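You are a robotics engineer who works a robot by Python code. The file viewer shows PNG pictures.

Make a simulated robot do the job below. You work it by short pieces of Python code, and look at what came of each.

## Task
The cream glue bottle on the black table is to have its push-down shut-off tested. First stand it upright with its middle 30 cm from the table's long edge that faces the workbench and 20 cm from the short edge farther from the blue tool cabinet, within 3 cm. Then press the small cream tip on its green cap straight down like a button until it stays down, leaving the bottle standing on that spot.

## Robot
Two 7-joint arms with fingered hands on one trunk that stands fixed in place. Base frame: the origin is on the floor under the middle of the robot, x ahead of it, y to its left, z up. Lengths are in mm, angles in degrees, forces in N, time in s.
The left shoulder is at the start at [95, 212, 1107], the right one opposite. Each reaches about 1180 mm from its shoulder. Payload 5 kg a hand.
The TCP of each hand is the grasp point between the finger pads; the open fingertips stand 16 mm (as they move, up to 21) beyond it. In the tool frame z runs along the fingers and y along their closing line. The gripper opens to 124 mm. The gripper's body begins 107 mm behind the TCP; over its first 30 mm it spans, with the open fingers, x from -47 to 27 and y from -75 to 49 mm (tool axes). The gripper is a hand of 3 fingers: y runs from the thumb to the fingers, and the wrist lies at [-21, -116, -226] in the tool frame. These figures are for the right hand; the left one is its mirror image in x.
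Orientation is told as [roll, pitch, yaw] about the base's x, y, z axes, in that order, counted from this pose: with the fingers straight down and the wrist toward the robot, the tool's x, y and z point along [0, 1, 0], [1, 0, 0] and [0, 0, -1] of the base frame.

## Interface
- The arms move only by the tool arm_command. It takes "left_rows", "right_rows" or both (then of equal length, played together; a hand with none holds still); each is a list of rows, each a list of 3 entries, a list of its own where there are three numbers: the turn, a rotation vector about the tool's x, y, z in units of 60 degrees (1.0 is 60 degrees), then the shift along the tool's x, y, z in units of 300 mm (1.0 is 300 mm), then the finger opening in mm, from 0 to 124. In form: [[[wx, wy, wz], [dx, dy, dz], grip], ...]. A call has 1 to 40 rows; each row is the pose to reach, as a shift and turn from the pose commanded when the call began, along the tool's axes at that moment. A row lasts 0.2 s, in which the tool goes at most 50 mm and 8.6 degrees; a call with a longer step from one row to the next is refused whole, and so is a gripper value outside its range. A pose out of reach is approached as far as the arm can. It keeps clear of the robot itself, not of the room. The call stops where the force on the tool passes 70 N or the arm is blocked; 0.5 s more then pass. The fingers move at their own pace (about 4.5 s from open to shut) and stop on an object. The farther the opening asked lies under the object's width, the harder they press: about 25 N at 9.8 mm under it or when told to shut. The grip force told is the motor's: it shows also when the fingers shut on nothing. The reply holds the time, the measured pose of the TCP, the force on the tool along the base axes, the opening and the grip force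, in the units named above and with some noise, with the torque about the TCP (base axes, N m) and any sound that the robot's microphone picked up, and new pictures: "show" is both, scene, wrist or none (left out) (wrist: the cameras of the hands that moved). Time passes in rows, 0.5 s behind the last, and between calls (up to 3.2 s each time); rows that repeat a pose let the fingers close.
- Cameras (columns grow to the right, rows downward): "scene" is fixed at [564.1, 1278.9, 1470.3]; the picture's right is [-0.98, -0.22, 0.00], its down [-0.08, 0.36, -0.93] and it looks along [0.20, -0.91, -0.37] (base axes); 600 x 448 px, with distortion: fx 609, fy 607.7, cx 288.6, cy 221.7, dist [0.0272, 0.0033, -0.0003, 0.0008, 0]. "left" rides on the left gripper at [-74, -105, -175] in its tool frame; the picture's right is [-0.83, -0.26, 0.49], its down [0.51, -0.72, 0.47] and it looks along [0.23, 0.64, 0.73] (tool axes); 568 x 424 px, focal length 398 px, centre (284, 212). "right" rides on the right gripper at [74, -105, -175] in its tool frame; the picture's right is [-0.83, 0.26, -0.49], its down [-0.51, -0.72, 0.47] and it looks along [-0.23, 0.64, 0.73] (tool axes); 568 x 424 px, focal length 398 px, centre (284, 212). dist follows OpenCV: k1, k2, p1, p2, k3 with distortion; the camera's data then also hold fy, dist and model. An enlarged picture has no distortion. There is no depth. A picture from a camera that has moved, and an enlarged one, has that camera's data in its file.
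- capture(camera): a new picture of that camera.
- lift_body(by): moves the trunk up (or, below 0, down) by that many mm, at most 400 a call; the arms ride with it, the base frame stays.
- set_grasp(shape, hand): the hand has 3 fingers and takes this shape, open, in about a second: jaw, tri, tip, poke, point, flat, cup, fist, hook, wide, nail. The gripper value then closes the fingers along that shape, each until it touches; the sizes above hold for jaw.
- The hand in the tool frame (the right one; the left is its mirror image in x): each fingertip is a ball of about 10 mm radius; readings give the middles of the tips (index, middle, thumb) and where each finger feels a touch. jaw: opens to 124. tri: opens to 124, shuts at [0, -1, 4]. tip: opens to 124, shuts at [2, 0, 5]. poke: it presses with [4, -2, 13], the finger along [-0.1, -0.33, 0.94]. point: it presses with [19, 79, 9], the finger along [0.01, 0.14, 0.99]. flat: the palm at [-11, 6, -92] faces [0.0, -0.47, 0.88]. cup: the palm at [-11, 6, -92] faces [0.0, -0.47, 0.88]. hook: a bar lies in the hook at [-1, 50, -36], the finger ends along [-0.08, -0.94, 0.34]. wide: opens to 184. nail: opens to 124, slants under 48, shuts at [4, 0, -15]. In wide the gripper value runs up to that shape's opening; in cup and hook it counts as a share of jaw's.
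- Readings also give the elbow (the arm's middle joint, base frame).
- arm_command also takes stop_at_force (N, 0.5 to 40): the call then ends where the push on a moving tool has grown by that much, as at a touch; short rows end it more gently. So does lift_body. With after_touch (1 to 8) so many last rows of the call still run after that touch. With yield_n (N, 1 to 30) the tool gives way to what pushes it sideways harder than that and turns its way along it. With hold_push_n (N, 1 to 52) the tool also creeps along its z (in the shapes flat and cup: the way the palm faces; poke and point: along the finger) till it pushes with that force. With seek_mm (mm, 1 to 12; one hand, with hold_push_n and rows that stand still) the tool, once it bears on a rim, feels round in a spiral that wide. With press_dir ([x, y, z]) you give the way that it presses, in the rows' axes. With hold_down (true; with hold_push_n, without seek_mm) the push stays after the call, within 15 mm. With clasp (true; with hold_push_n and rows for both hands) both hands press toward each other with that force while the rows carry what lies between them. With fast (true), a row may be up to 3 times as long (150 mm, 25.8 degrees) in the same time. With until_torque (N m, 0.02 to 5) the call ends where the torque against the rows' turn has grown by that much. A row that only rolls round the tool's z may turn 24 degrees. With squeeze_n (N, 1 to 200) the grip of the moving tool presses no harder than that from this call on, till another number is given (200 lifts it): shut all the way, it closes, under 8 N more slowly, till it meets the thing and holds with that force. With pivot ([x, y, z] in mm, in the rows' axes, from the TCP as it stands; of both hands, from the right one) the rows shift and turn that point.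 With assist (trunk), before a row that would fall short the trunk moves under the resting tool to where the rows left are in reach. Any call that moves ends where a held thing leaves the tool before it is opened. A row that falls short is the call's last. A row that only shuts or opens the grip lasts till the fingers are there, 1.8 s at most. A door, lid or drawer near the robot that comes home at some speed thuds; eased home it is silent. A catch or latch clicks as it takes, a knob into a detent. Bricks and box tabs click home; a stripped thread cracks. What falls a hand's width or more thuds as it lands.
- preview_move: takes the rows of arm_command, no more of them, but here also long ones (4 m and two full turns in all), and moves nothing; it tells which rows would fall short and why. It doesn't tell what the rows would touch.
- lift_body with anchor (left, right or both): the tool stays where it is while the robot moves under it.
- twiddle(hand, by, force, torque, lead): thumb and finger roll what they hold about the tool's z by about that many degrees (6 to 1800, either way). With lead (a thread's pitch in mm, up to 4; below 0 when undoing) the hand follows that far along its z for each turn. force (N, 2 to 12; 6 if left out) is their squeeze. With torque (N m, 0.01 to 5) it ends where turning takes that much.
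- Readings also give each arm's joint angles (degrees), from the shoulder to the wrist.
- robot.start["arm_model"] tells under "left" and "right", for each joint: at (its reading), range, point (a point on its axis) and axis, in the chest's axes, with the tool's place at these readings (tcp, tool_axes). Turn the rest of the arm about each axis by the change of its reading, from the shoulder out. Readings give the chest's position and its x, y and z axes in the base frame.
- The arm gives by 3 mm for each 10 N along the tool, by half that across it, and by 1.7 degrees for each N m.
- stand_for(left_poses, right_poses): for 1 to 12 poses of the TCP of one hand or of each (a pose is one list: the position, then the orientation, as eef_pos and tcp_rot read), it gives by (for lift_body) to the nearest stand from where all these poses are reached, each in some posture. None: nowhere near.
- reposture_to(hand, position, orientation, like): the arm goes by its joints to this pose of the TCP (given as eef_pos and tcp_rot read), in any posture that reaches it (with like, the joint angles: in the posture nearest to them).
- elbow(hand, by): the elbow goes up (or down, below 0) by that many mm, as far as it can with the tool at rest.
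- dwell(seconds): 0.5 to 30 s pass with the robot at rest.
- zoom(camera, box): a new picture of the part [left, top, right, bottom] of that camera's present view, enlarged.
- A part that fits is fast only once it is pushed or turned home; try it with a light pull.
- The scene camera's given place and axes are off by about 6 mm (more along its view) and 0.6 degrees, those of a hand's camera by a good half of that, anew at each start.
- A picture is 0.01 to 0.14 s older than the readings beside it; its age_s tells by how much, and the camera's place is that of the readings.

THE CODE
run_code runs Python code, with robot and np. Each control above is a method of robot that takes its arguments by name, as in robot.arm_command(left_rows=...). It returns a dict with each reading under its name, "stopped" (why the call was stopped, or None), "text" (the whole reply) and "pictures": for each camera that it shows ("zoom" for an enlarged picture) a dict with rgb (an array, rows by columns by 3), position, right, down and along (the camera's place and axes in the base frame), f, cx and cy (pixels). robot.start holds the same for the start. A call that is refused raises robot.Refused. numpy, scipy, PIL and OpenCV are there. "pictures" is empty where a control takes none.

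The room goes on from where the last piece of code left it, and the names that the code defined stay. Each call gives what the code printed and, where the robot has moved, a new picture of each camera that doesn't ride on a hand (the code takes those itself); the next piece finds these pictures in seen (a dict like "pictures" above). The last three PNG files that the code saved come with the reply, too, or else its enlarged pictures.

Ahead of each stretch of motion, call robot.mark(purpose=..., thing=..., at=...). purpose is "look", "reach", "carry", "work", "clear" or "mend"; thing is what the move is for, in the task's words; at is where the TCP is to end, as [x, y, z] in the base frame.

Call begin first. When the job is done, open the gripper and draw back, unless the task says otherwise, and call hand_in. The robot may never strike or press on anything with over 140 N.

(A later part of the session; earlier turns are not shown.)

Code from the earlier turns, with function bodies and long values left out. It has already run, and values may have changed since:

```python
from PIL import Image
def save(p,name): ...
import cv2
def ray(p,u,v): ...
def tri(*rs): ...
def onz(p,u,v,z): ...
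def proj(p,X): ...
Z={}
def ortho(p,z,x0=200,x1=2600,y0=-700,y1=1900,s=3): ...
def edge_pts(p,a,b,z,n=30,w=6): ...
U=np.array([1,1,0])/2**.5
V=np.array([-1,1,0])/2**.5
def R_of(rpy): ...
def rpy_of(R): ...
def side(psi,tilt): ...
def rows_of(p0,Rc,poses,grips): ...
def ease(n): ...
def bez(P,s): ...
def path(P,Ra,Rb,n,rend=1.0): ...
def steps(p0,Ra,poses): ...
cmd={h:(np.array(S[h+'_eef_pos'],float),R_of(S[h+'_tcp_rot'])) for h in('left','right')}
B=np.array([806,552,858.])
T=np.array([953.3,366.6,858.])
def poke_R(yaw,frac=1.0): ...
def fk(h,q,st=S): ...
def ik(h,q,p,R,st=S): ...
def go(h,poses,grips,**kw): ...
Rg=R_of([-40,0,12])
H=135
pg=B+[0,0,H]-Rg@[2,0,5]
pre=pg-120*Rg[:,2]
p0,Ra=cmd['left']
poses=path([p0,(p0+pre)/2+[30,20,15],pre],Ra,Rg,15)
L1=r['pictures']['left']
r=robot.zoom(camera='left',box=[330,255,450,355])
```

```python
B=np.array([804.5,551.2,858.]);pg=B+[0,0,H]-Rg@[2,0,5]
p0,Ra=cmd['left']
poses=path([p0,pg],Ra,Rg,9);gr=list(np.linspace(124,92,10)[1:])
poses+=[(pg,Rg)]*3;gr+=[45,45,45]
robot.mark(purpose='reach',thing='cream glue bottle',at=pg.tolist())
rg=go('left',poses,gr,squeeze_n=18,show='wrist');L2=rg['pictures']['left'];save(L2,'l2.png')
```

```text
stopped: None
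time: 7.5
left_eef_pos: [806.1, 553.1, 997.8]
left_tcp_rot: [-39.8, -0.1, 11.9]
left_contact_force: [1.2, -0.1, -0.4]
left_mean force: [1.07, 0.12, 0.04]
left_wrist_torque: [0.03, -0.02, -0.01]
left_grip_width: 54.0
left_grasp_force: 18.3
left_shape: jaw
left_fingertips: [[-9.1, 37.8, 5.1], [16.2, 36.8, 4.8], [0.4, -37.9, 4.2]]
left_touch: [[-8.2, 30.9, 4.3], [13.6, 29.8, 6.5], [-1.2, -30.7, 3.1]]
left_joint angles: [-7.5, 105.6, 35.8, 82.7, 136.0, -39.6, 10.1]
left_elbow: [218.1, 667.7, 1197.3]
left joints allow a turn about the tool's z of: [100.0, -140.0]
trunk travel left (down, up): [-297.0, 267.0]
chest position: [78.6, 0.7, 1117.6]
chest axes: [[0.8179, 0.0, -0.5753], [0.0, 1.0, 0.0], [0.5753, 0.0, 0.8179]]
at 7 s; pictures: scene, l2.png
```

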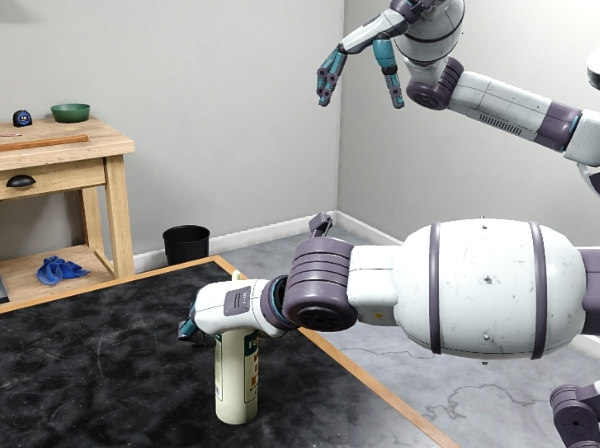

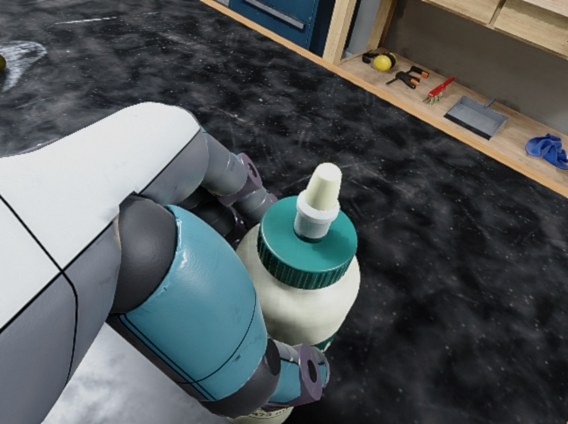

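```python
pt=pg+T-B
p0,Ra=cmd['left']
poses=path([p0,p0+[0,0,55],(p0+pt)/2+[0,0,50],pt+[0,0,55],pt+[0,0,10]],Ra,Rg,16)
print(steps(p0,Ra,poses))
robot.mark(purpose='carry',thing='cream glue bottle',at=pt.tolist())
r=go('left',poses,45,show='wrist');L3=r['pictures']['left'];save(L3,'l3.png')
r=robot.capture(camera='right');R3=r['pictures']['right'];save(R3,'r3.png')
```

```text
(np.float64(34.29987526760549), np.float64(5.609394390969508e-15))
stopped: None
time: 11.3
left_eef_pos: [953.0, 368.8, 1007.3]
left_tcp_rot: [-39.8, 0.0, 11.9]
left_contact_force: [-0.2, -0.6, -4.9]
left_wrist_torque: [0.03, 0.04, -0.02]
left_grip_width: 53.4
left_grasp_force: 17.9
left_shape: jaw
left_fingertips: [[-8.5, 37.1, 5.5], [16.2, 36.8, 4.8], [0.7, -38.6, 3.2]]
left_touch: [[-8.3, 30.7, 4.3], [13.8, 29.6, 6.8], [-0.9, -30.0, 4.3]]
left_joint angles: [-23.6, 128.0, 45.5, 75.6, 138.5, -28.4, 22.5]
left_elbow: [378.1, 575.1, 1250.1]
left joints allow a turn about the tool's z of: [90.0, -90.0]
trunk travel left (down, up): [-297.0, 267.0]
chest position: [79.0, 0.8, 1117.7]
chest axes: [[0.8177, -0.0001, -0.5756], [0.0, 1.0, -0.0001], [0.5756, 0.0001, 0.8177]]
at 11 s; pictures: scene, l3.png, r3.png
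```

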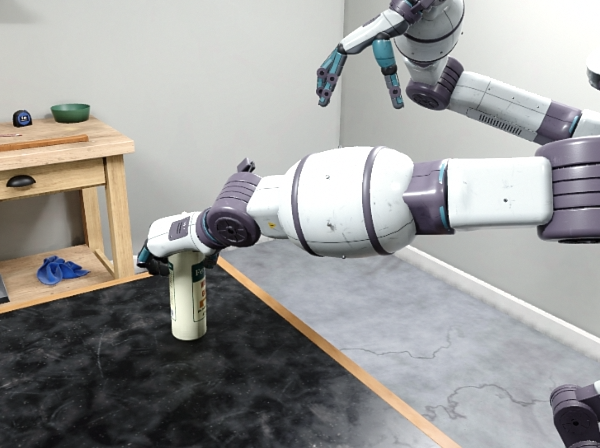

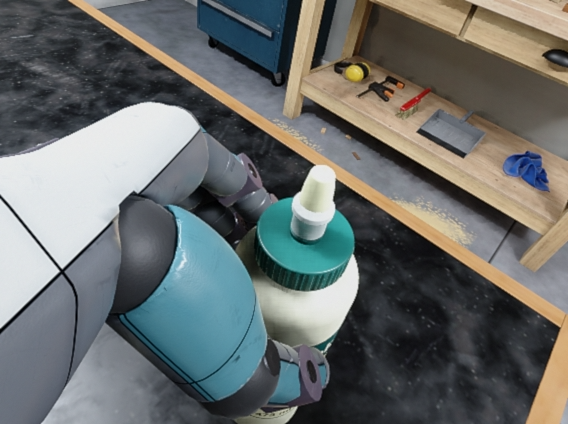

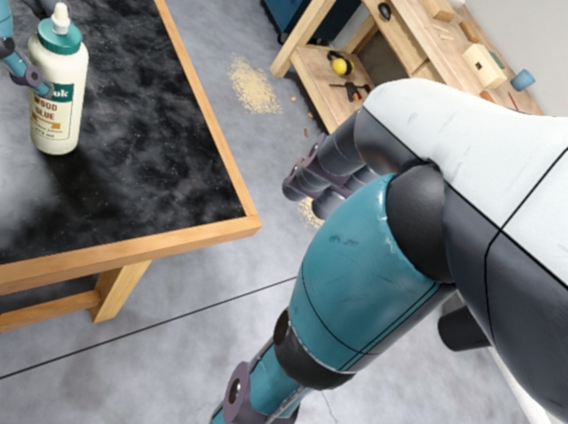

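```python
print('long edge check',[(onz(L3,u,v,858)-np.array([1024,13,858]))@V for u,v in [(566,315),(400,207),(80,0)]])
p0,Ra=cmd['left']
poses=[(pt+[0,0,d],Rg) for d in (6,3,1,-0.5,-2)]
r=go('left',poses,45,stop_at_force=5,show='wrist');L4=r['pictures']['left'];save(L4,'l4.png')
r=robot.zoom(camera='right',box=[0,0,160,170]);save(r['pictures']['zoom'],'r4.png')
```

```text
long edge check [np.float64(7.820024628435469), np.float64(7.429309645979746), np.float64(9.085824111763728)]
stopped: None
time: 12.7
left_eef_pos: [954.0, 367.5, 996.9]
left_tcp_rot: [-40.1, -0.2, 11.9]
left_contact_force: [0.4, -0.5, -1.8]
left_wrist_torque: [0.01, 0.02, -0.03]
left_grip_width: 53.4
left_grasp_force: 18.3
left_shape: jaw
left_fingertips: [[-8.5, 37.1, 5.5], [15.7, 36.8, 5.4], [0.7, -38.6, 3.2]]
left_touch: [[-8.1, 30.6, 3.9], [13.7, 29.8, 6.8], [-1.0, -30.0, 5.0]]
left_joint angles: [-24.6, 127.9, 45.8, 75.7, 138.5, -27.7, 22.2]
left_elbow: [376.6, 574.5, 1243.7]
left joints allow a turn about the tool's z of: [90.0, -100.0]
trunk travel left (down, up): [-297.0, 267.0]
chest position: [78.8, 0.8, 1117.7]
chest axes: [[0.8179, 0.0, -0.5754], [0.0, 1.0, -0.0001], [0.5754, 0.0001, 0.8179]]
at 13 s; pictures: scene, l4.png, r4.png
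```

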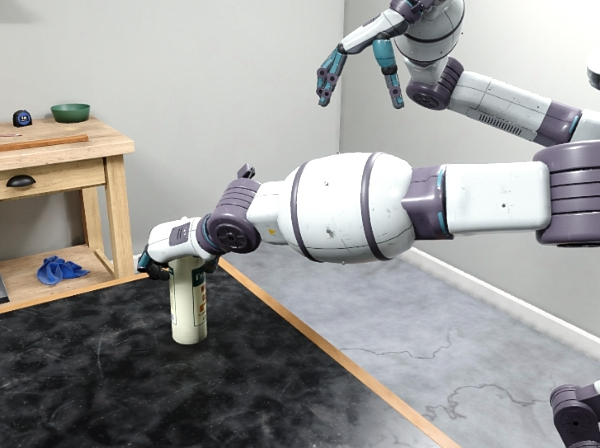

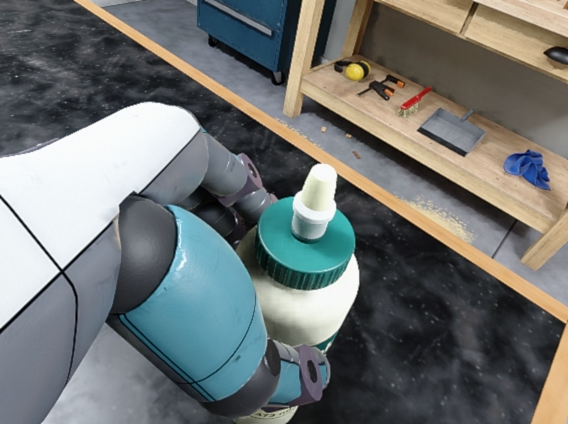

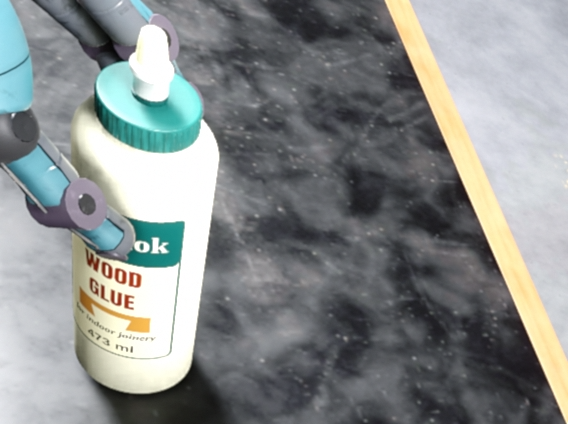

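```python
st=robot.capture(camera='left')
q0=[-24.6,127.9,45.8,75.7,138.5,-27.7,22.2]
pkL=np.array([-4,-2,13.]);TIP=np.array([952.5,366,1092.5])
np.set_printoptions(precision=0,suppress=True,linewidth=200)
p0,Ra=cmd['left']
for rpy in [(-6,-19,12),(-6,-19,25),(-6,-19,0),(-6,-12,15),(-6,-12,25)]:
    Rp=R_of(rpy);ab=TIP+[0,0,45]-Rp@pkL
    poses=path([p0,p0-110*Ra[:,2],ab+[0,25,5],ab],Ra,Rp,12)+[(ab-[0,0,30],Rp),(ab-[0,0,65],Rp)]
    print(rpy,robot.preview_move(left_rows=rows_of(p0,Ra,poses,[100]*len(poses)))['text'].split('\n')[0])
    q=q0
    for i,(pp,R) in enumerate(poses):
        q=ik('left',q,pp,R)
        if i in(2,4,6,8,11,13):print(i,pp,q,'tip in tool',R.T@(TIP-pp),'shoulder',R.T@(TIP-[0,0,65]-pp))
np.set_printoptions(precision=1,suppress=True,linewidth=200)
```

```text
(-6, -19, 12) every row is in reach
2 [ 948.  392. 1032.] [-18. 128.  41.  77. 134. -28.  25.] tip in tool [-56.   2. -34.] shoulder [-19.  -2.  19.]
4 [ 945.  406. 1082.] [ -9. 131.  34.  79. 127. -28.  31.] tip in tool [-41.  -1.  10.] shoulder [-11.  -9.  67.]
6 [ 947.  399. 1126.] [ -2. 138.  25.  81. 119. -26.  39.] tip in tool [-21.  -9.  42.] shoulder [ -0. -22. 102.]
8 [ 949.  382. 1147.] [  3. 147.  17.  84. 112. -21.  48.] tip in tool [ -6. -15.  55.] shoulder [  6. -33. 116.]
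11 [ 949.  371. 1150.] [  5. 154.  10.  86. 106. -17.  58.] tip in tool [  0. -17.  55.] shoulder [  7. -38. 116.]
13 [ 949.  371. 1085.] [  2. 168.  -7.  90.  99.   2.  80.] tip in tool [-6.  5. -6.] shoulder [  0. -17.  55.]
(-6, -19, 25) every row is in reach
2 [ 948.  392. 1032.] [-16. 129.  38.  78. 132. -27.  29.] tip in tool [-56.   0. -35.] shoulder [-19.  -2.  19.]
4 [ 945.  406. 1082.] [ -6. 135.  27.  80. 124. -26.  39.] tip in tool [-41.  -4.   9.] shoulder [-11. -11.  66.]
6 [ 946.  398. 1126.] [  2. 146.  15.  83. 117. -22.  53.] tip in tool [-21. -12.  41.] shoulder [ -1. -25. 101.]
8 [ 948.  382. 1147.] [  5. 159.   5.  86. 111. -19.  67.] tip in tool [ -6. -17.  54.] shoulder [  6. -34. 116.]
11 [ 948.  370. 1150.] [  5. 169.  -2.  88. 108. -15.  78.] tip in tool [  0. -17.  55.] shoulder [  7. -38. 116.]
13 [ 948.  370. 1085.] [ -1. 183. -18.  91. 104.   3.  97.] tip in tool [-6.  5. -6.] shoulder [  0. -17.  55.]
(-6, -19, 0) every row is in reach
2 [ 948.  392. 1032.] [-20. 128.  43.  76. 135. -30.  22.] tip in tool [-56.   3. -34.] shoulder [-19.  -1.  19.]
4 [ 946.  406. 1082.] [-13. 129.  40.  77. 129. -31.  22.] tip in tool [-41.   2.  10.] shoulder [-10.  -7.  67.]
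6 [ 947.  399. 1126.] [ -7. 132.  36.  78. 123. -30.  24.] tip in tool [-21.  -6.  43.] shoulder [  0. -20. 102.]
8 [ 950.  383. 1147.] [ -3. 137.  31.  81. 116. -27.  28.] tip in tool [ -6. -14.  55.] shoulder [  6. -32. 116.]
11 [ 950.  371. 1150.] [ -1. 140.  27.  83. 111. -23.  32.] tip in tool [  0. -17.  55.] shoulder [  7. -38. 116.]
13 [ 950.  371. 1085.] [ -2. 142.  20.  86. 105. -15.  40.] tip in tool [-6.  5. -6.] shoulder [  0. -17.  55.]
(-6, -12, 15) every row is in reach
2 [ 948.  392. 1032.] [-18. 129.  41.  76. 134. -30.  26.] tip in tool [-56.   0. -34.] shoulder [-19.  -2.  19.]
4 [ 946.  406. 1082.] [-10. 132.  34.  77. 128. -32.  31.] tip in tool [-41.  -2.   9.] shoulder [-11.  -7.  67.]
6 [ 947.  399. 1126.] [ -4. 139.  28.  78. 122. -32.  37.] tip in tool [-21.  -8.  42.] shoulder [ -0. -16. 103.]
8 [ 950.  383. 1147.] [ -0. 146.  22.  79. 116. -31.  44.] tip in tool [ -6. -11.  56.] shoulder [  6. -23. 119.]
11 [ 950.  371. 1150.] [  1. 150.  18.  81. 113. -30.  49.] tip in tool [  1. -11.  57.] shoulder [  7. -25. 120.]
13 [ 950.  371. 1085.] [ -1. 153.  13.  85. 108. -23.  57.] tip in tool [-6.  2. -6.] shoulder [  1. -11.  57.]
(-6, -12, 25) every row is in reach
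2 [ 948.  392. 1032.] [-17. 129.  39.  77. 133. -29.  28.] tip in tool [-56.  -1. -34.] shoulder [-19.  -2.  19.]
4 [ 945.  406. 1082.] [ -8. 135.  30.  78. 127. -30.  37.] tip in tool [-41.  -5.   9.] shoulder [-11.  -9.  67.]
6 [ 947.  399. 1126.] [ -1. 143.  21.  79. 120. -30.  47.] tip in tool [-21. -10.  42.] shoulder [ -0. -18. 103.]
8 [ 949.  382. 1147.] [  2. 152.  15.  81. 116. -30.  56.] tip in tool [ -6. -13.  56.] shoulder [  6. -24. 119.]
11 [ 950.  371. 1150.] [  3. 158.  11.  82. 113. -30.  63.] tip in tool [  1. -11.  57.] shoulder [  7. -25. 120.]
13 [ 950.  371. 1085.] [  1. 161.   6.  86. 108. -22.  72.] tip in tool [-6.  2. -6.] shoulder [  1. -11.  57.]
at 13 s; pictures: scene
```

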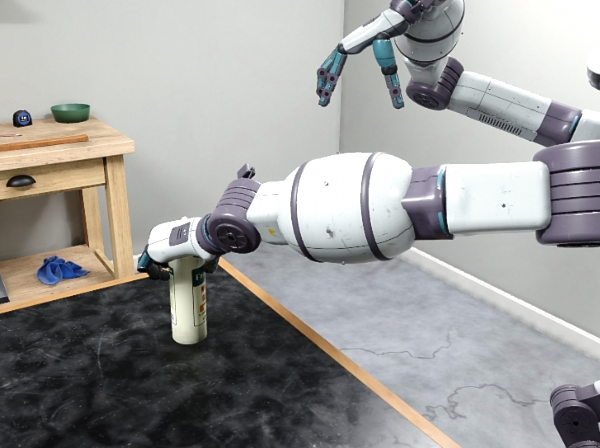

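```python
Rp=R_of((-6,-16,2));ab=TIP+[0,0,42]-Rp@pkL
p0,Ra=cmd['left']
poses=[(p0,Ra)]*2+path([p0,p0-110*Ra[:,2],ab+[0,25,5],ab],Ra,Rp,12)
gr=[66,86]+[100]*12
robot.mark(purpose='clear',thing='cream glue bottle',at=ab.tolist())
r=go('left',poses,gr,show='wrist');L5=r['pictures']['left'];save(L5,'l5.png')
if not r['stopped']:
    robot.mark(purpose='reach',thing='small cream tip on the green cap',at=(TIP-Rp@pkL).tolist())
    r5=robot.set_grasp(shape='poke',hand='left');print(r5['text'])
    r=robot.capture(camera='left');L6=r['pictures']['left'];save(L6,'l6.png')
    r=robot.zoom(camera='scene',box=[110,130,270,250]);Z['s6']=r['pictures']['zoom'];save(Z['s6'],'s6.png')
```

```text
stopped: None
time: 17.2
left_eef_pos: [950.6, 372.4, 1146.5]
left_tcp_rot: [-5.9, -16.1, 2.2]
left_contact_force: [-0.6, -0.2, 0.0]
left_wrist_torque: [-0.01, 0.0, 0.01]
left_grip_width: 99.6
left_grasp_force: 0.0
left_shape: jaw
left_fingertips: [[-8.1, 58.9, 4.5], [16.2, 59.8, 4.4], [0.6, -60.7, 2.6]]
left_joint angles: [-4.0, 137.6, 33.6, 81.8, 104.4, -30.9, 35.8]
left_elbow: [349.4, 518.9, 1373.5]
left joints allow a turn about the tool's z of: [90.0, -90.0]
trunk travel left (down, up): [-297.0, 267.0]
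chest position: [78.7, 0.8, 1117.6]
chest axes: [[0.8179, -0.0001, -0.5754], [0.0, 1.0, -0.0001], [0.5754, 0.0001, 0.8179]]
time: 18.8
left_eef_pos: [950.4, 372.6, 1146.1]
left_tcp_rot: [-5.8, -16.3, 2.2]
left_contact_force: [-1.0, -0.4, 0.9]
left_wrist_torque: [-0.03, -0.02, -0.03]
left_grip_width: 0.1
left_grasp_force: 0.2
left_shape: poke
left_fingertips: [[-4.4, 6.0, 5.3], [13.0, -2.6, -50.6], [-14.4, -1.2, -46.2]]
left_joint angles: [-3.9, 137.6, 33.6, 81.8, 104.4, -30.8, 35.8]
left_elbow: [349.4, 518.9, 1373.5]
right_eef_pos: [687.8, 88.2, 1253.6]
right_tcp_rot: [-0.1, 0.0, 0.0]
right_contact_force: [-0.2, -0.8, -0.5]
right_wrist_torque: [0.0, -0.01, -0.02]
right_grip_width: 123.8
right_grasp_force: 0.0
right_shape: jaw
right_fingertips: [[8.8, 70.6, 4.4], [-16.3, 71.6, 5.2], [-0.2, -72.3, 1.7]]
right_joint angles: [139.2, 14.8, -59.3, 96.6, 68.6, -115.2, 70.8]
right_elbow: [547.3, -303.9, 1240.2]
trunk travel left (down, up): [-297.0, 267.0]
chest position: [78.4, 0.8, 1117.7]
chest axes: [[0.818, 0.0, -0.5752], [0.0, 1.0, -0.0001], [0.5752, 0.0, 0.818]]
at 19 s; pictures: scene, l5.png, l6.png, s6.png
```

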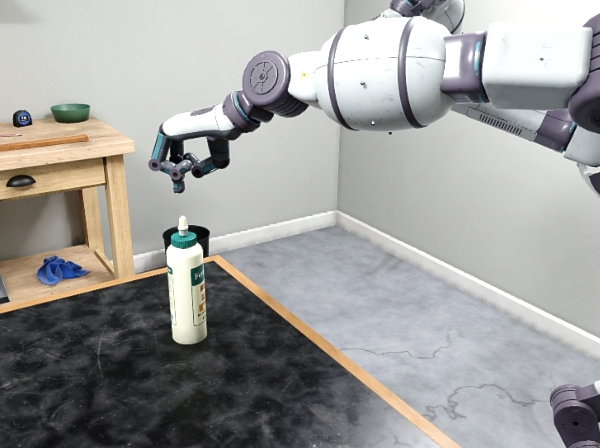

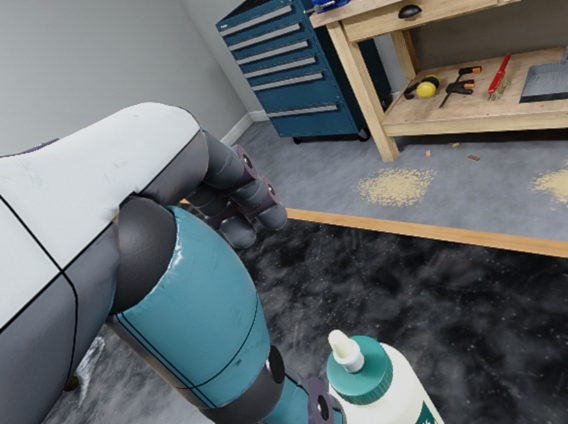

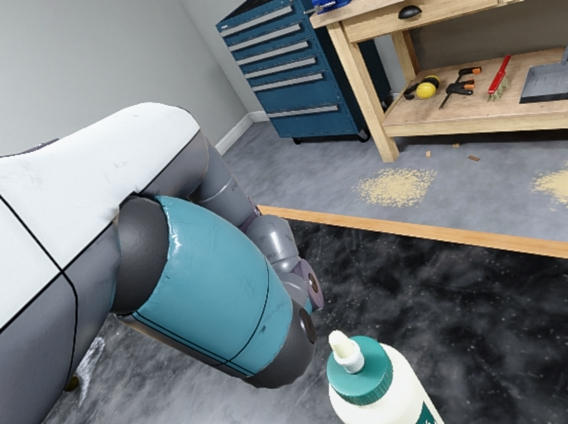

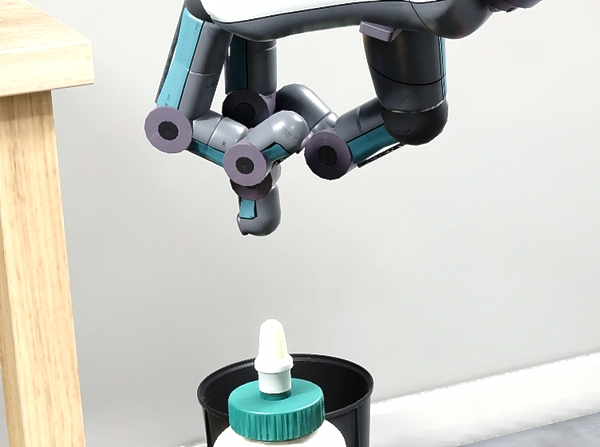

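```python
for n,c,b in [('l7','left',[300,315,420,410]),('r7','right',[15,0,110,71]),('s7','scene',[133,172,233,247])]:
    r=robot.zoom(camera=c,box=b);Z[n]=r['pictures']['zoom']
    im=np.asarray(Z[n]['rgb']).astype(np.uint8).copy()
    F=np.array(r5['left_eef_pos'])+R_of(r5['left_tcp_rot'])@r5['left_fingertips'][0]
    for X in (TIP,F):
        u=proj(Z[n],X);print(n,X,u);cv2.circle(im,tuple(int(round(k)) for k in u),2,(255,0,0),-1)
    Image.fromarray(im).save(n+'.png')
```

```text
l7 [ 952.5  366.  1092.5] [160.4 116.3]
l7 [ 957.7  368.  1143.1] [ -24.8 -127.1]
r7 [ 952.5  366.  1092.5] [313.  111.7]
r7 [ 957.7  368.  1143.1] [ 348.7 -156.2]
s7 [ 952.5  366.  1092.5] [311.2 273.2]
s7 [ 957.7  368.  1143.1] [280.2 107.7]
at 19 s; pictures: l7.png, r7.png, s7.png
```

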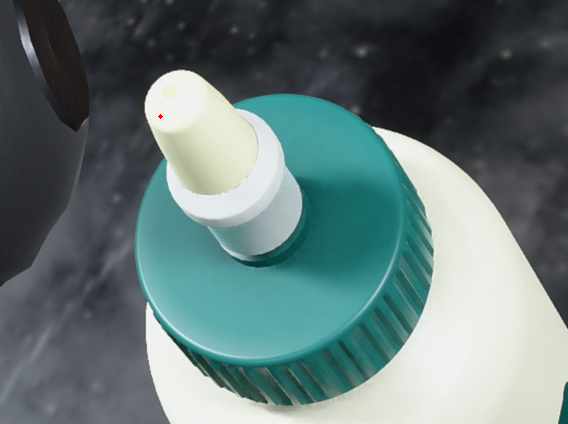

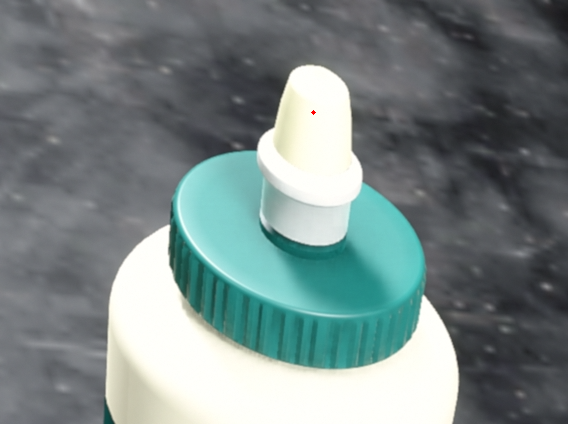

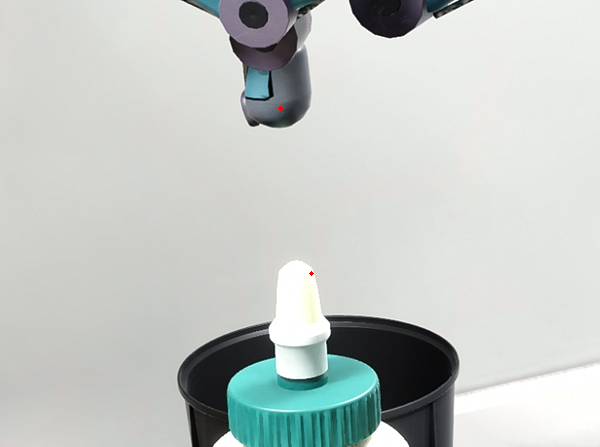

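```python
a,b,c=ray(Z['l7'],170,90),ray(Z['r7'],317,72),ray(Z['s7'],298,274)
print(tri(a,b),tri(a,c),tri(b,c),tri(a,b,c))
a,b,c=ray(Z['l7'],271,221),ray(Z['r7'],302,229),ray(Z['s7'],304,392)
print(tri(a,b),tri(a,c),tri(b,c),tri(a,b,c))
```

```text
(array([ 940.1,  358.9, 1112.4]), [0.4, 0.4]) (array([ 957.2,  364.2, 1091. ]), [0.2, 0.2]) (array([ 956.6,  369.2, 1094.7]), [2.1, 2.1]) (array([ 956.6,  366.6, 1093.8]), [3.2, 3.8, 1.6])
(array([ 941.4,  358.9, 1077. ]), [0.5, 0.5]) (array([ 957.8,  363.8, 1053.4]), [0.5, 0.5]) (array([ 957.4,  369.2, 1057.7]), [2.2, 2.2]) (array([ 957.2,  366.4, 1056.7]), [3.6, 4.2, 1.6])
at 19 s; pictures: none, as the robot has not moved
```

```python
TIP=np.array([956.6,365.5,1092.5]);ft=np.array(r5['left_fingertips'][0])
p0,Ra=cmd['left'];near=TIP+[0,0,14]-Rp@ft
r6=go('left',path([p0,(near+[0,0,15]),near],Ra,Rp,5),0)
print('ball',np.array(r6['left_eef_pos'])+R_of(r6['left_tcp_rot'])@r6['left_fingertips'][0])
for n,c,b in [('l8','left',[240,250,400,370]),('r8','right',[15,0,110,71]),('s8','scene',[133,180,233,255])]:
    r=robot.zoom(camera=c,box=b);Z[n]=r['pictures']['zoom'];save(Z[n],n+'.png')
```

```text
stopped: None
time: 20.1
left_eef_pos: [949.7, 371.4, 1109.4]
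left_tcp_rot: [-5.8, -16.2, 2.2]
left_contact_force: [0.2, -0.1, 0.1]
left_wrist_torque: [-0.02, 0.05, 0.0]
left_grip_width: 0.1
left_grasp_force: 0.0
left_shape: poke
left_fingertips: [[-5.4, 1.0, 3.6], [13.5, -4.3, -55.3], [-8.4, -5.3, -50.2]]
left_joint angles: [-6.6, 135.8, 34.8, 84.1, 97.4, -29.4, 41.1]
left_elbow: [355.1, 530.6, 1356.8]
left joints allow a turn about the tool's z of: [100.0, -100.0]
trunk travel left (down, up): [-297.0, 267.0]
chest position: [78.6, 0.4, 1119.7]
chest axes: [[0.8183, 0.0, -0.5748], [0.0, 1.0, -0.0001], [0.5748, 0.0001, 0.8183]]
ball [ 951.7  365.7 1106.8]
at 20 s; pictures: scene, l8.png, r8.png, s8.png
```

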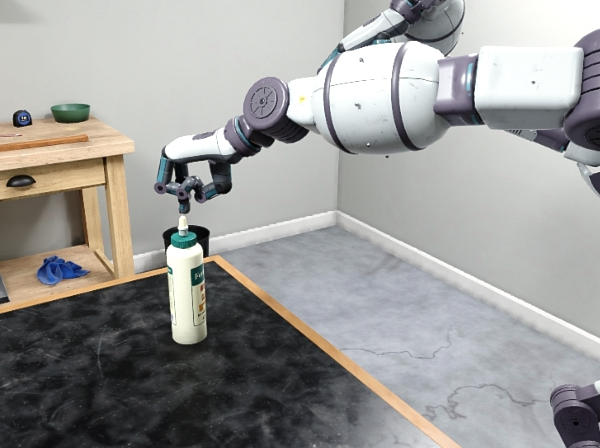

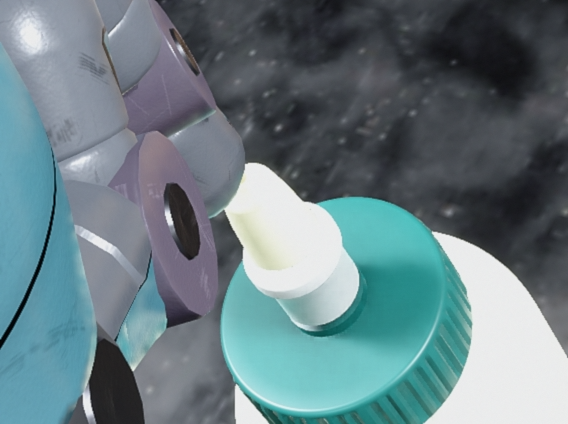

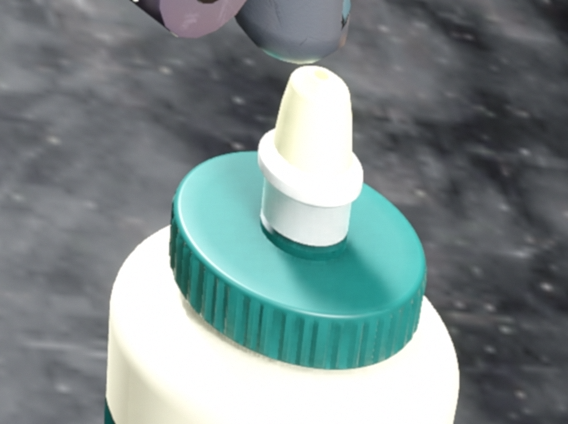

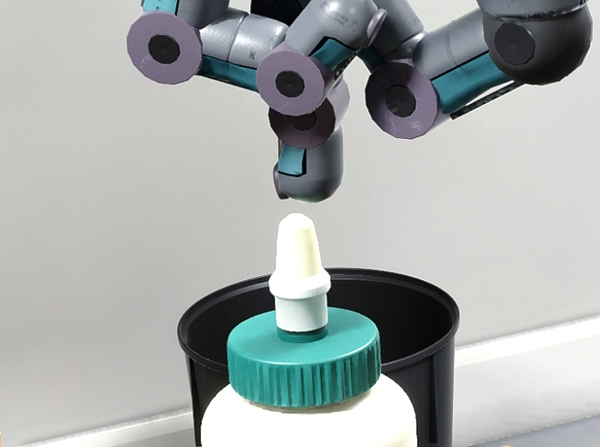

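```python
from scipy.optimize import least_squares
obs={'s8':((312,172),(296,216)),'r8':((296,9),(318,75)),'l8':((190,163),(250,179))}
for keys in (['s8','r8'],['s8','l8'],list(obs)):
    f=lambda d:np.concatenate([proj(Z[n],TIP+d)-proj(Z[n],TIP)-(np.array(obs[n][0])-obs[n][1]) for n in keys])
    s=least_squares(f,[0,0,14.]);print(keys,s.x,s.fun)
# gap under the collar
print('px/mm vertical',proj(Z['s8'],TIP-[0,0,31])-proj(Z['s8'],TIP-[0,0,30]))
```

```text
['s8', 'r8'] [-6.2  1.9 15.4] [-1.8 -2.1 -1.   1.4]
['s8', 'l8'] [-7.2  3.6 15.7] [-0.6 -0.6  0.2  0.4]
['s8', 'r8', 'l8'] [-6.4  2.8 15.3] [-2.2 -0.4 -6.7 -0.4  5.2 -3.9]
px/mm vertical [0.2 3.2]
at 20 s; pictures: none, as the robot has not moved
```

```python
p0,Ra=cmd['left'];cen=p0+[6.0,-1.8,0]
robot.mark(purpose='work',thing='small cream tip on the green cap',at=(cen-[0,0,11]).tolist())
poses=[(p0+[3.5,-1,-0.5],Rp)]+[(cen-[0,0,d],Rp) for d in (1.5,3,4.5,6,7,8)]
def views(tag):
    for n,c,b in [('l','left',[240,250,400,370]),('r','right',[15,0,110,71]),('s','scene',[133,180,233,255])]:
        r=robot.zoom(camera=c,box=b);Z[n+tag]=r['pictures']['zoom'];save(Z[n+tag],n+tag+'.png')
r7=go('left',poses,0,stop_at_force=4);views('9')
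```

```text
stopped: None
time: 22.4
left_eef_pos: [955.6, 368.3, 1101.1]
left_tcp_rot: [-6.1, -16.3, 2.3]
left_contact_force: [0.0, 0.3, 3.2]
left_wrist_torque: [-0.03, -0.02, -0.01]
left_grip_width: 0.1
left_grasp_force: 0.1
left_shape: poke
left_fingertips: [[-3.9, 1.4, 3.8], [13.5, -4.3, -55.3], [-8.4, -5.3, -50.2]]
left_touch: [[-4.3, -1.1, 11.2], -, -]
left_joint angles: [-7.7, 136.3, 34.9, 83.4, 97.2, -28.6, 41.5]
left_elbow: [361.9, 527.1, 1352.2]
left joints allow a turn about the tool's z of: [90.0, -90.0]
trunk travel left (down, up): [-297.0, 267.0]
chest position: [78.2, 0.2, 1119.7]
chest axes: [[0.8185, 0.0001, -0.5745], [0.0, 1.0, 0.0001], [0.5745, -0.0001, 0.8185]]
at 22 s; pictures: scene, l9.png, r9.png, s9.png
```

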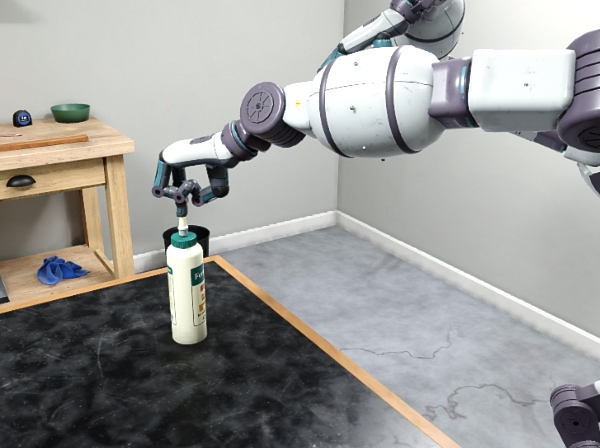

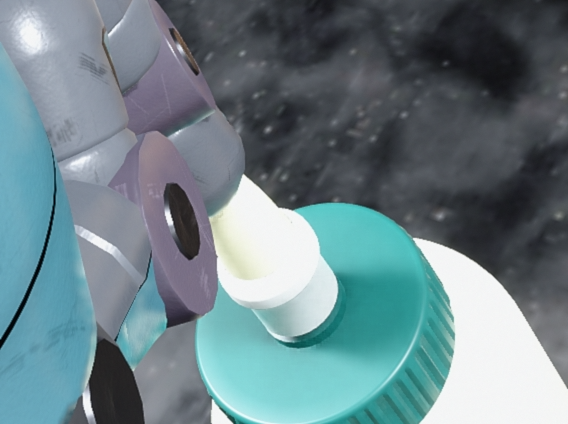

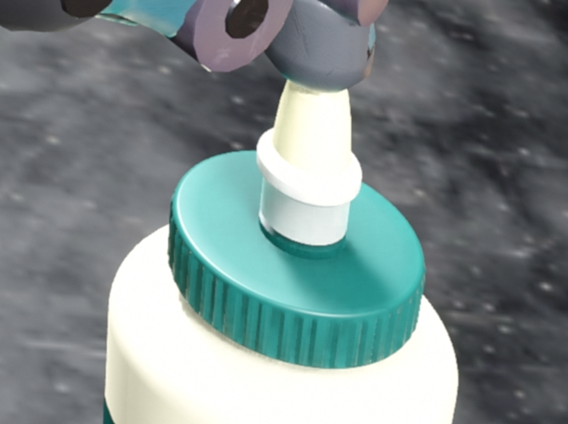

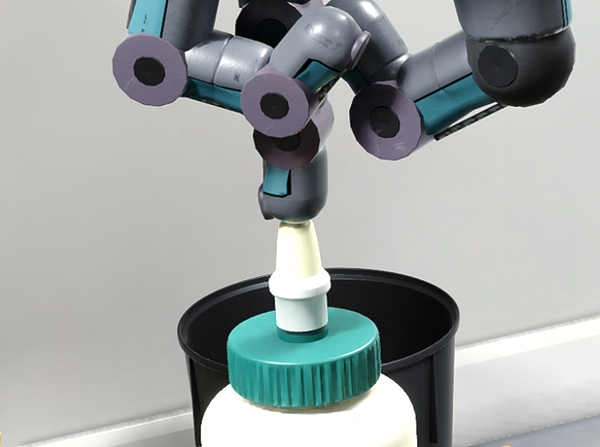

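```python
p0,Ra=cmd['left']
poses=[(p0-[0,0,d],Rp) for d in np.arange(1,9)*1.25]
r8=go('left',poses,0,stop_at_force=18);views('10')
```

```text
stopped: None
time: 24.4
left_eef_pos: [955.6, 367.5, 1097.1]
left_tcp_rot: [-6.1, -16.5, 2.2]
left_contact_force: [-0.5, 1.0, 11.1]
left_wrist_torque: [-0.08, -0.06, -0.02]
left_grip_width: 0.1
left_grasp_force: 0.1
left_shape: poke
left_fingertips: [[-3.9, 1.4, 3.8], [13.5, -4.3, -55.3], [-7.7, -3.6, -49.9]]
left_touch: [[-4.3, 0.1, 10.7], -, -]
left_joint angles: [-7.8, 136.2, 34.5, 83.8, 96.3, -27.8, 42.5]
left_elbow: [360.7, 527.7, 1348.6]
left joints allow a turn about the tool's z of: [100.0, -100.0]
trunk travel left (down, up): [-297.0, 267.0]
chest position: [77.4, -0.5, 1120.1]
chest axes: [[0.8189, 0.0002, -0.5739], [0.0, 1.0, 0.0003], [0.5739, -0.0003, 0.8189]]
at 24 s; pictures: scene, l10.png, r10.png, s10.png
```

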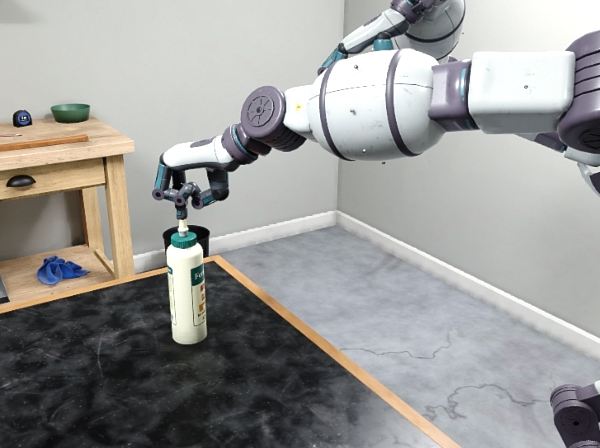

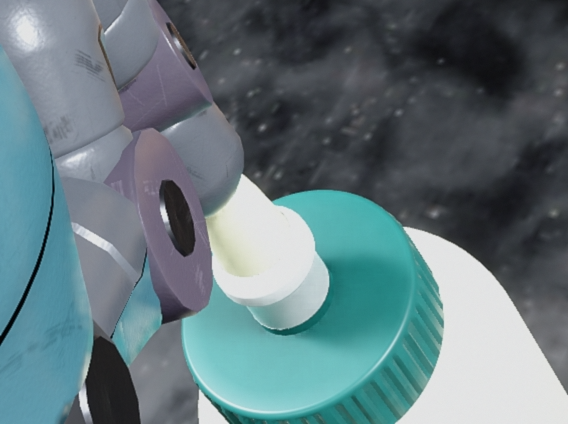

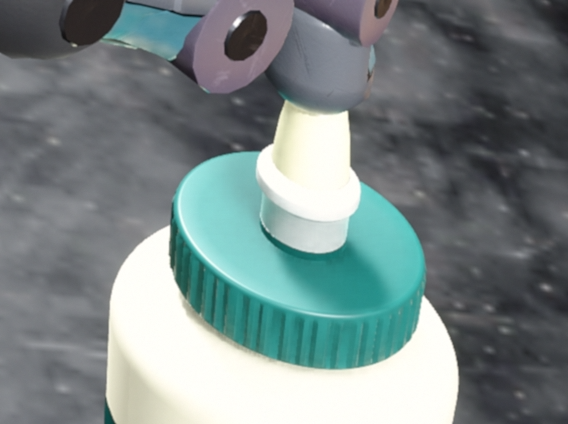

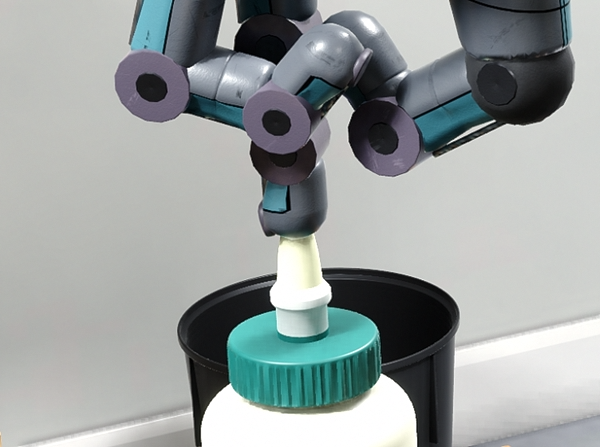

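```python
print({k:v for k,v in r8.items() if 'sound' in k.lower()})
p0,Ra=cmd['left']
poses=[(p0+[0,0.12*d,-d],Rp) for d in np.arange(1,6)*1.25]
r9=go('left',poses,0,stop_at_force=12);views('11')
```

```text
{}
stopped: None
time: 25.7
left_eef_pos: [955.3, 367.6, 1096.7]
left_tcp_rot: [-6.2, -16.8, 2.2]
left_contact_force: [1.2, 0.8, 17.7]
left_wrist_torque: [-0.08, -0.09, 0.02]
left_grip_width: 0.1
left_grasp_force: 0.0
left_shape: poke
left_fingertips: [[-3.9, 1.4, 3.8], [13.5, -4.3, -55.3], [-7.7, -3.6, -49.9]]
left_touch: [[-4.4, -0.9, 9.8], -, -]
left_joint angles: [-7.9, 136.2, 34.4, 83.9, 95.8, -27.4, 42.9]
left_elbow: [360.7, 527.7, 1348.6]
left joints allow a turn about the tool's z of: [100.0, -100.0]
trunk travel left (down, up): [-297.0, 267.0]
chest position: [77.0, -0.4, 1119.7]
chest axes: [[0.8194, 0.0004, -0.5732], [0.0, 1.0, 0.0006], [0.5732, -0.0005, 0.8194]]
at 26 s; pictures: scene, l11.png, r11.png, s11.png
```

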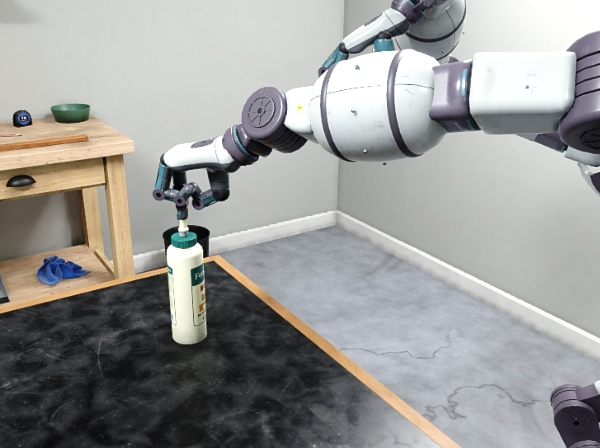

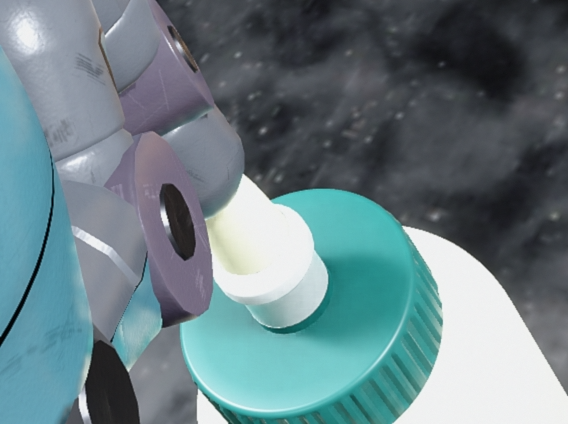

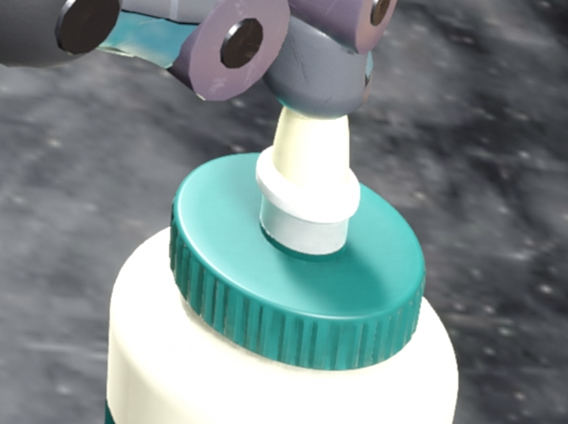

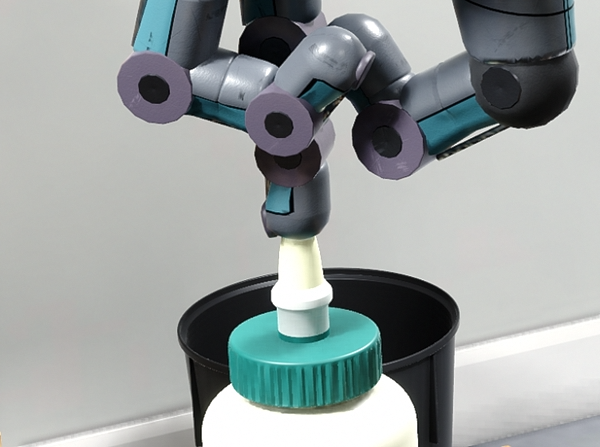

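```python
def strip(keys,box,name,k=3):
    ims=[cv2.resize(np.asarray(Z[n]['rgb']).astype(np.uint8)[box[1]:box[3],box[0]:box[2]],None,fx=k,fy=k,interpolation=cv2.INTER_CUBIC) for n in keys]
    Image.fromarray(np.hstack(ims)).save(name)
strip(['s8','s10','s11'],[255,250,350,370],'cmp_s.png',4)
strip(['r8','r10','r11'],[240,110,375,280],'cmp_r.png',3)
```

```text
at 26 s; pictures: cmp_s.png, cmp_r.png
```

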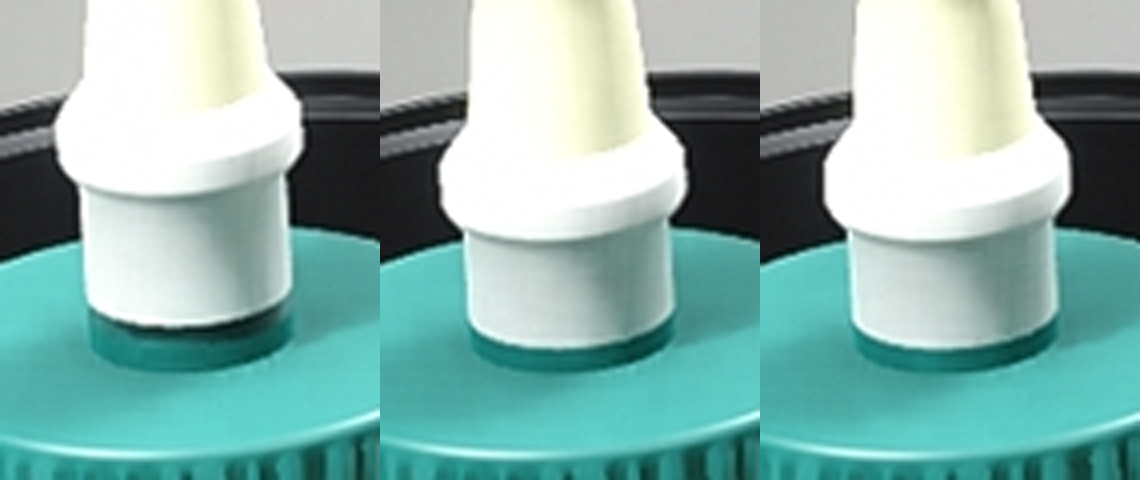

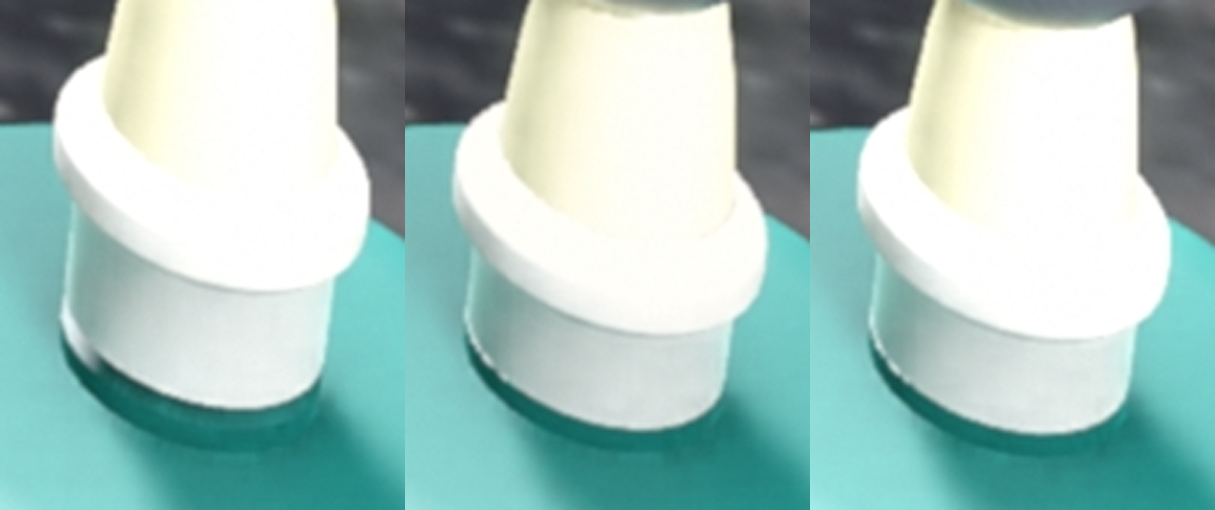

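```python
p0,Ra=cmd['left'];up=p0+[0,0,85]
robot.mark(purpose='clear',thing='cream glue bottle',at=up.tolist())
poses=[(p0+[0,0,d],Rp) for d in (3,8,14,21,30,45,62,77,85)]
r10=go('left',poses,0);views('12')
strip(['s8','s11','s12'],[255,200,350,370],'cmp_s.png',3)
strip(['r8','r11','r12'],[240,55,375,280],'cmp_r.png',2)
```

```text
stopped: None
time: 27.9
left_eef_pos: [955.3, 369.4, 1169.4]
left_tcp_rot: [-6.0, -16.1, 2.1]
left_contact_force: [0.8, -0.4, -0.3]
left_wrist_torque: [-0.02, -0.01, 0.0]
left_grip_width: 0.1
left_grasp_force: 0.1
left_shape: poke
left_fingertips: [[-3.7, 2.3, 3.9], [13.5, -4.3, -55.3], [-7.7, -3.6, -49.9]]
left_joint angles: [-6.0, 136.6, 39.3, 79.4, 103.4, -35.1, 34.3]
left_elbow: [354.7, 522.2, 1364.9]
left joints allow a turn about the tool's z of: [80.0, -90.0]
trunk travel left (down, up): [-297.0, 267.0]
chest position: [78.6, -1.3, 1119.3]
chest axes: [[0.8184, 0.0, -0.5746], [0.0, 1.0, 0.0], [0.5746, 0.0, 0.8184]]
at 28 s; pictures: scene, s12.png, cmp_s.png, cmp_r.png
```

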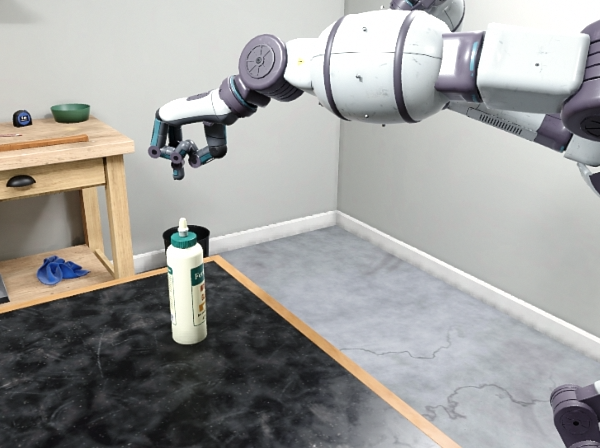

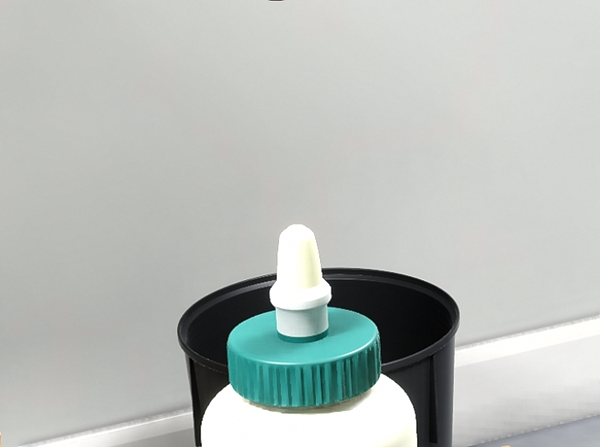

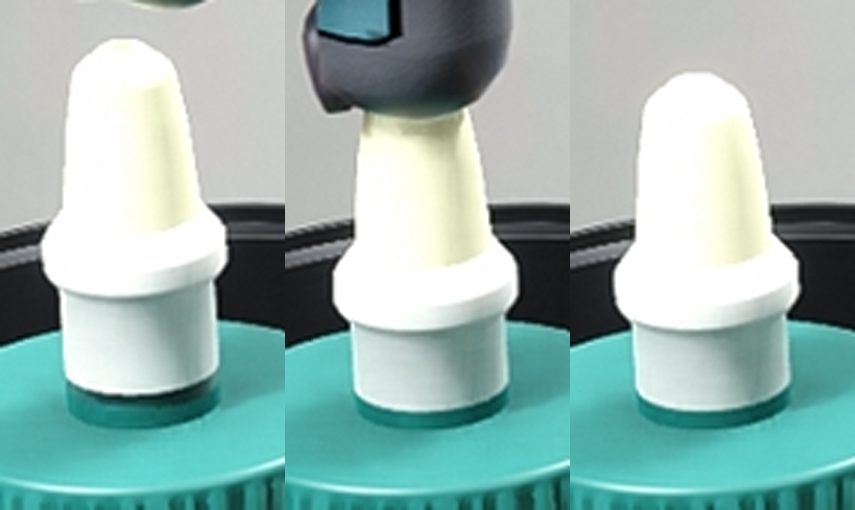

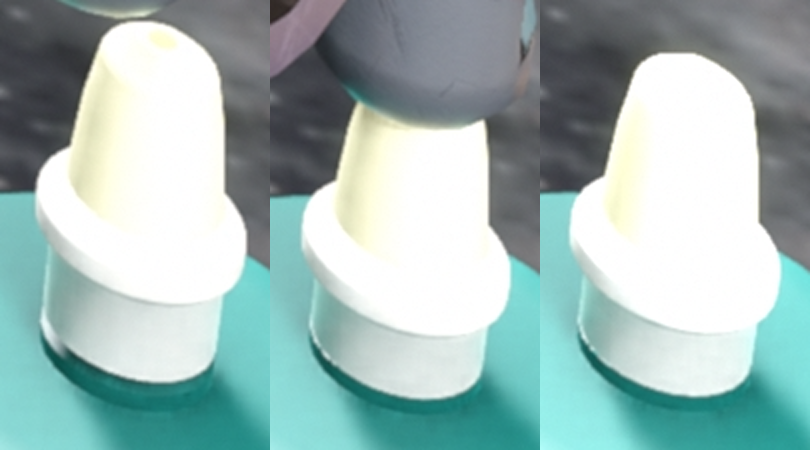

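```python
p0,Ra=cmd['left'];end=np.array([790,440,1240.])
robot.mark(purpose='clear',thing='cream glue bottle',at=end.tolist())
robot.set_grasp(shape='jaw',hand='left')
r=go('left',path([p0,p0+[-50,20,50],end],Ra,R_of([0,-5,0]),9),124,show='wrist');save(r['pictures']['left'],'lend.png')
for n,c,b in [('re','right',[0,0,230,172]),('se','scene',[100,205,300,355])]:
    r=robot.zoom(camera=c,box=b);Z[n]=r['pictures']['zoom']
    im=np.asarray(Z[n]['rgb']).astype(np.uint8).copy()
    for a in np.linspace(0,2*np.pi,24):
        u=proj(Z[n],T+31*np.array([np.cos(a),np.sin(a),0]));cv2.circle(im,tuple(int(round(k)) for k in u),1,(255,0,0),-1)
    Image.fromarray(im).save(n+'.png')
X,e=tri(ray(Z['r12'],302,229),ray(Z['s12'],304,335));d=X-np.array([1024.3,11.9,858])
print(X,e,'from long edge',d@V,'from short edge',d@U)
```

```text
stopped: None
time: 31.4
left_eef_pos: [790.1, 440.1, 1237.7]
left_tcp_rot: [0.1, -5.2, 0.0]
left_contact_force: [-1.0, 0.1, 0.2]
left_wrist_torque: [-0.02, 0.0, -0.03]
left_grip_width: 117.6
left_grasp_force: 0.0
left_shape: jaw
left_fingertips: [[-8.0, 67.0, 5.0], [16.5, 70.8, 5.0], [-0.2, -72.8, 2.0]]
left_joint angles: [12.1, 125.8, 37.0, 89.7, 106.9, -58.6, 24.0]
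left_elbow: [235.8, 585.5, 1373.8]
left joints allow a turn about the tool's z of: [110.0, -110.0]
trunk travel left (down, up): [-297.0, 267.0]
chest position: [78.7, -1.2, 1119.3]
chest axes: [[0.8183, 0.0, -0.5748], [-0.0001, 1.0, 0.0], [0.5748, 0.0001, 0.8183]]
[ 956.3  369.8 1060.4] [1.3, 1.3] from long edge 301.16239089669307 from short edge 205.0534361215405
at 33 s; pictures: scene, lend.png, re.png, se.png
```

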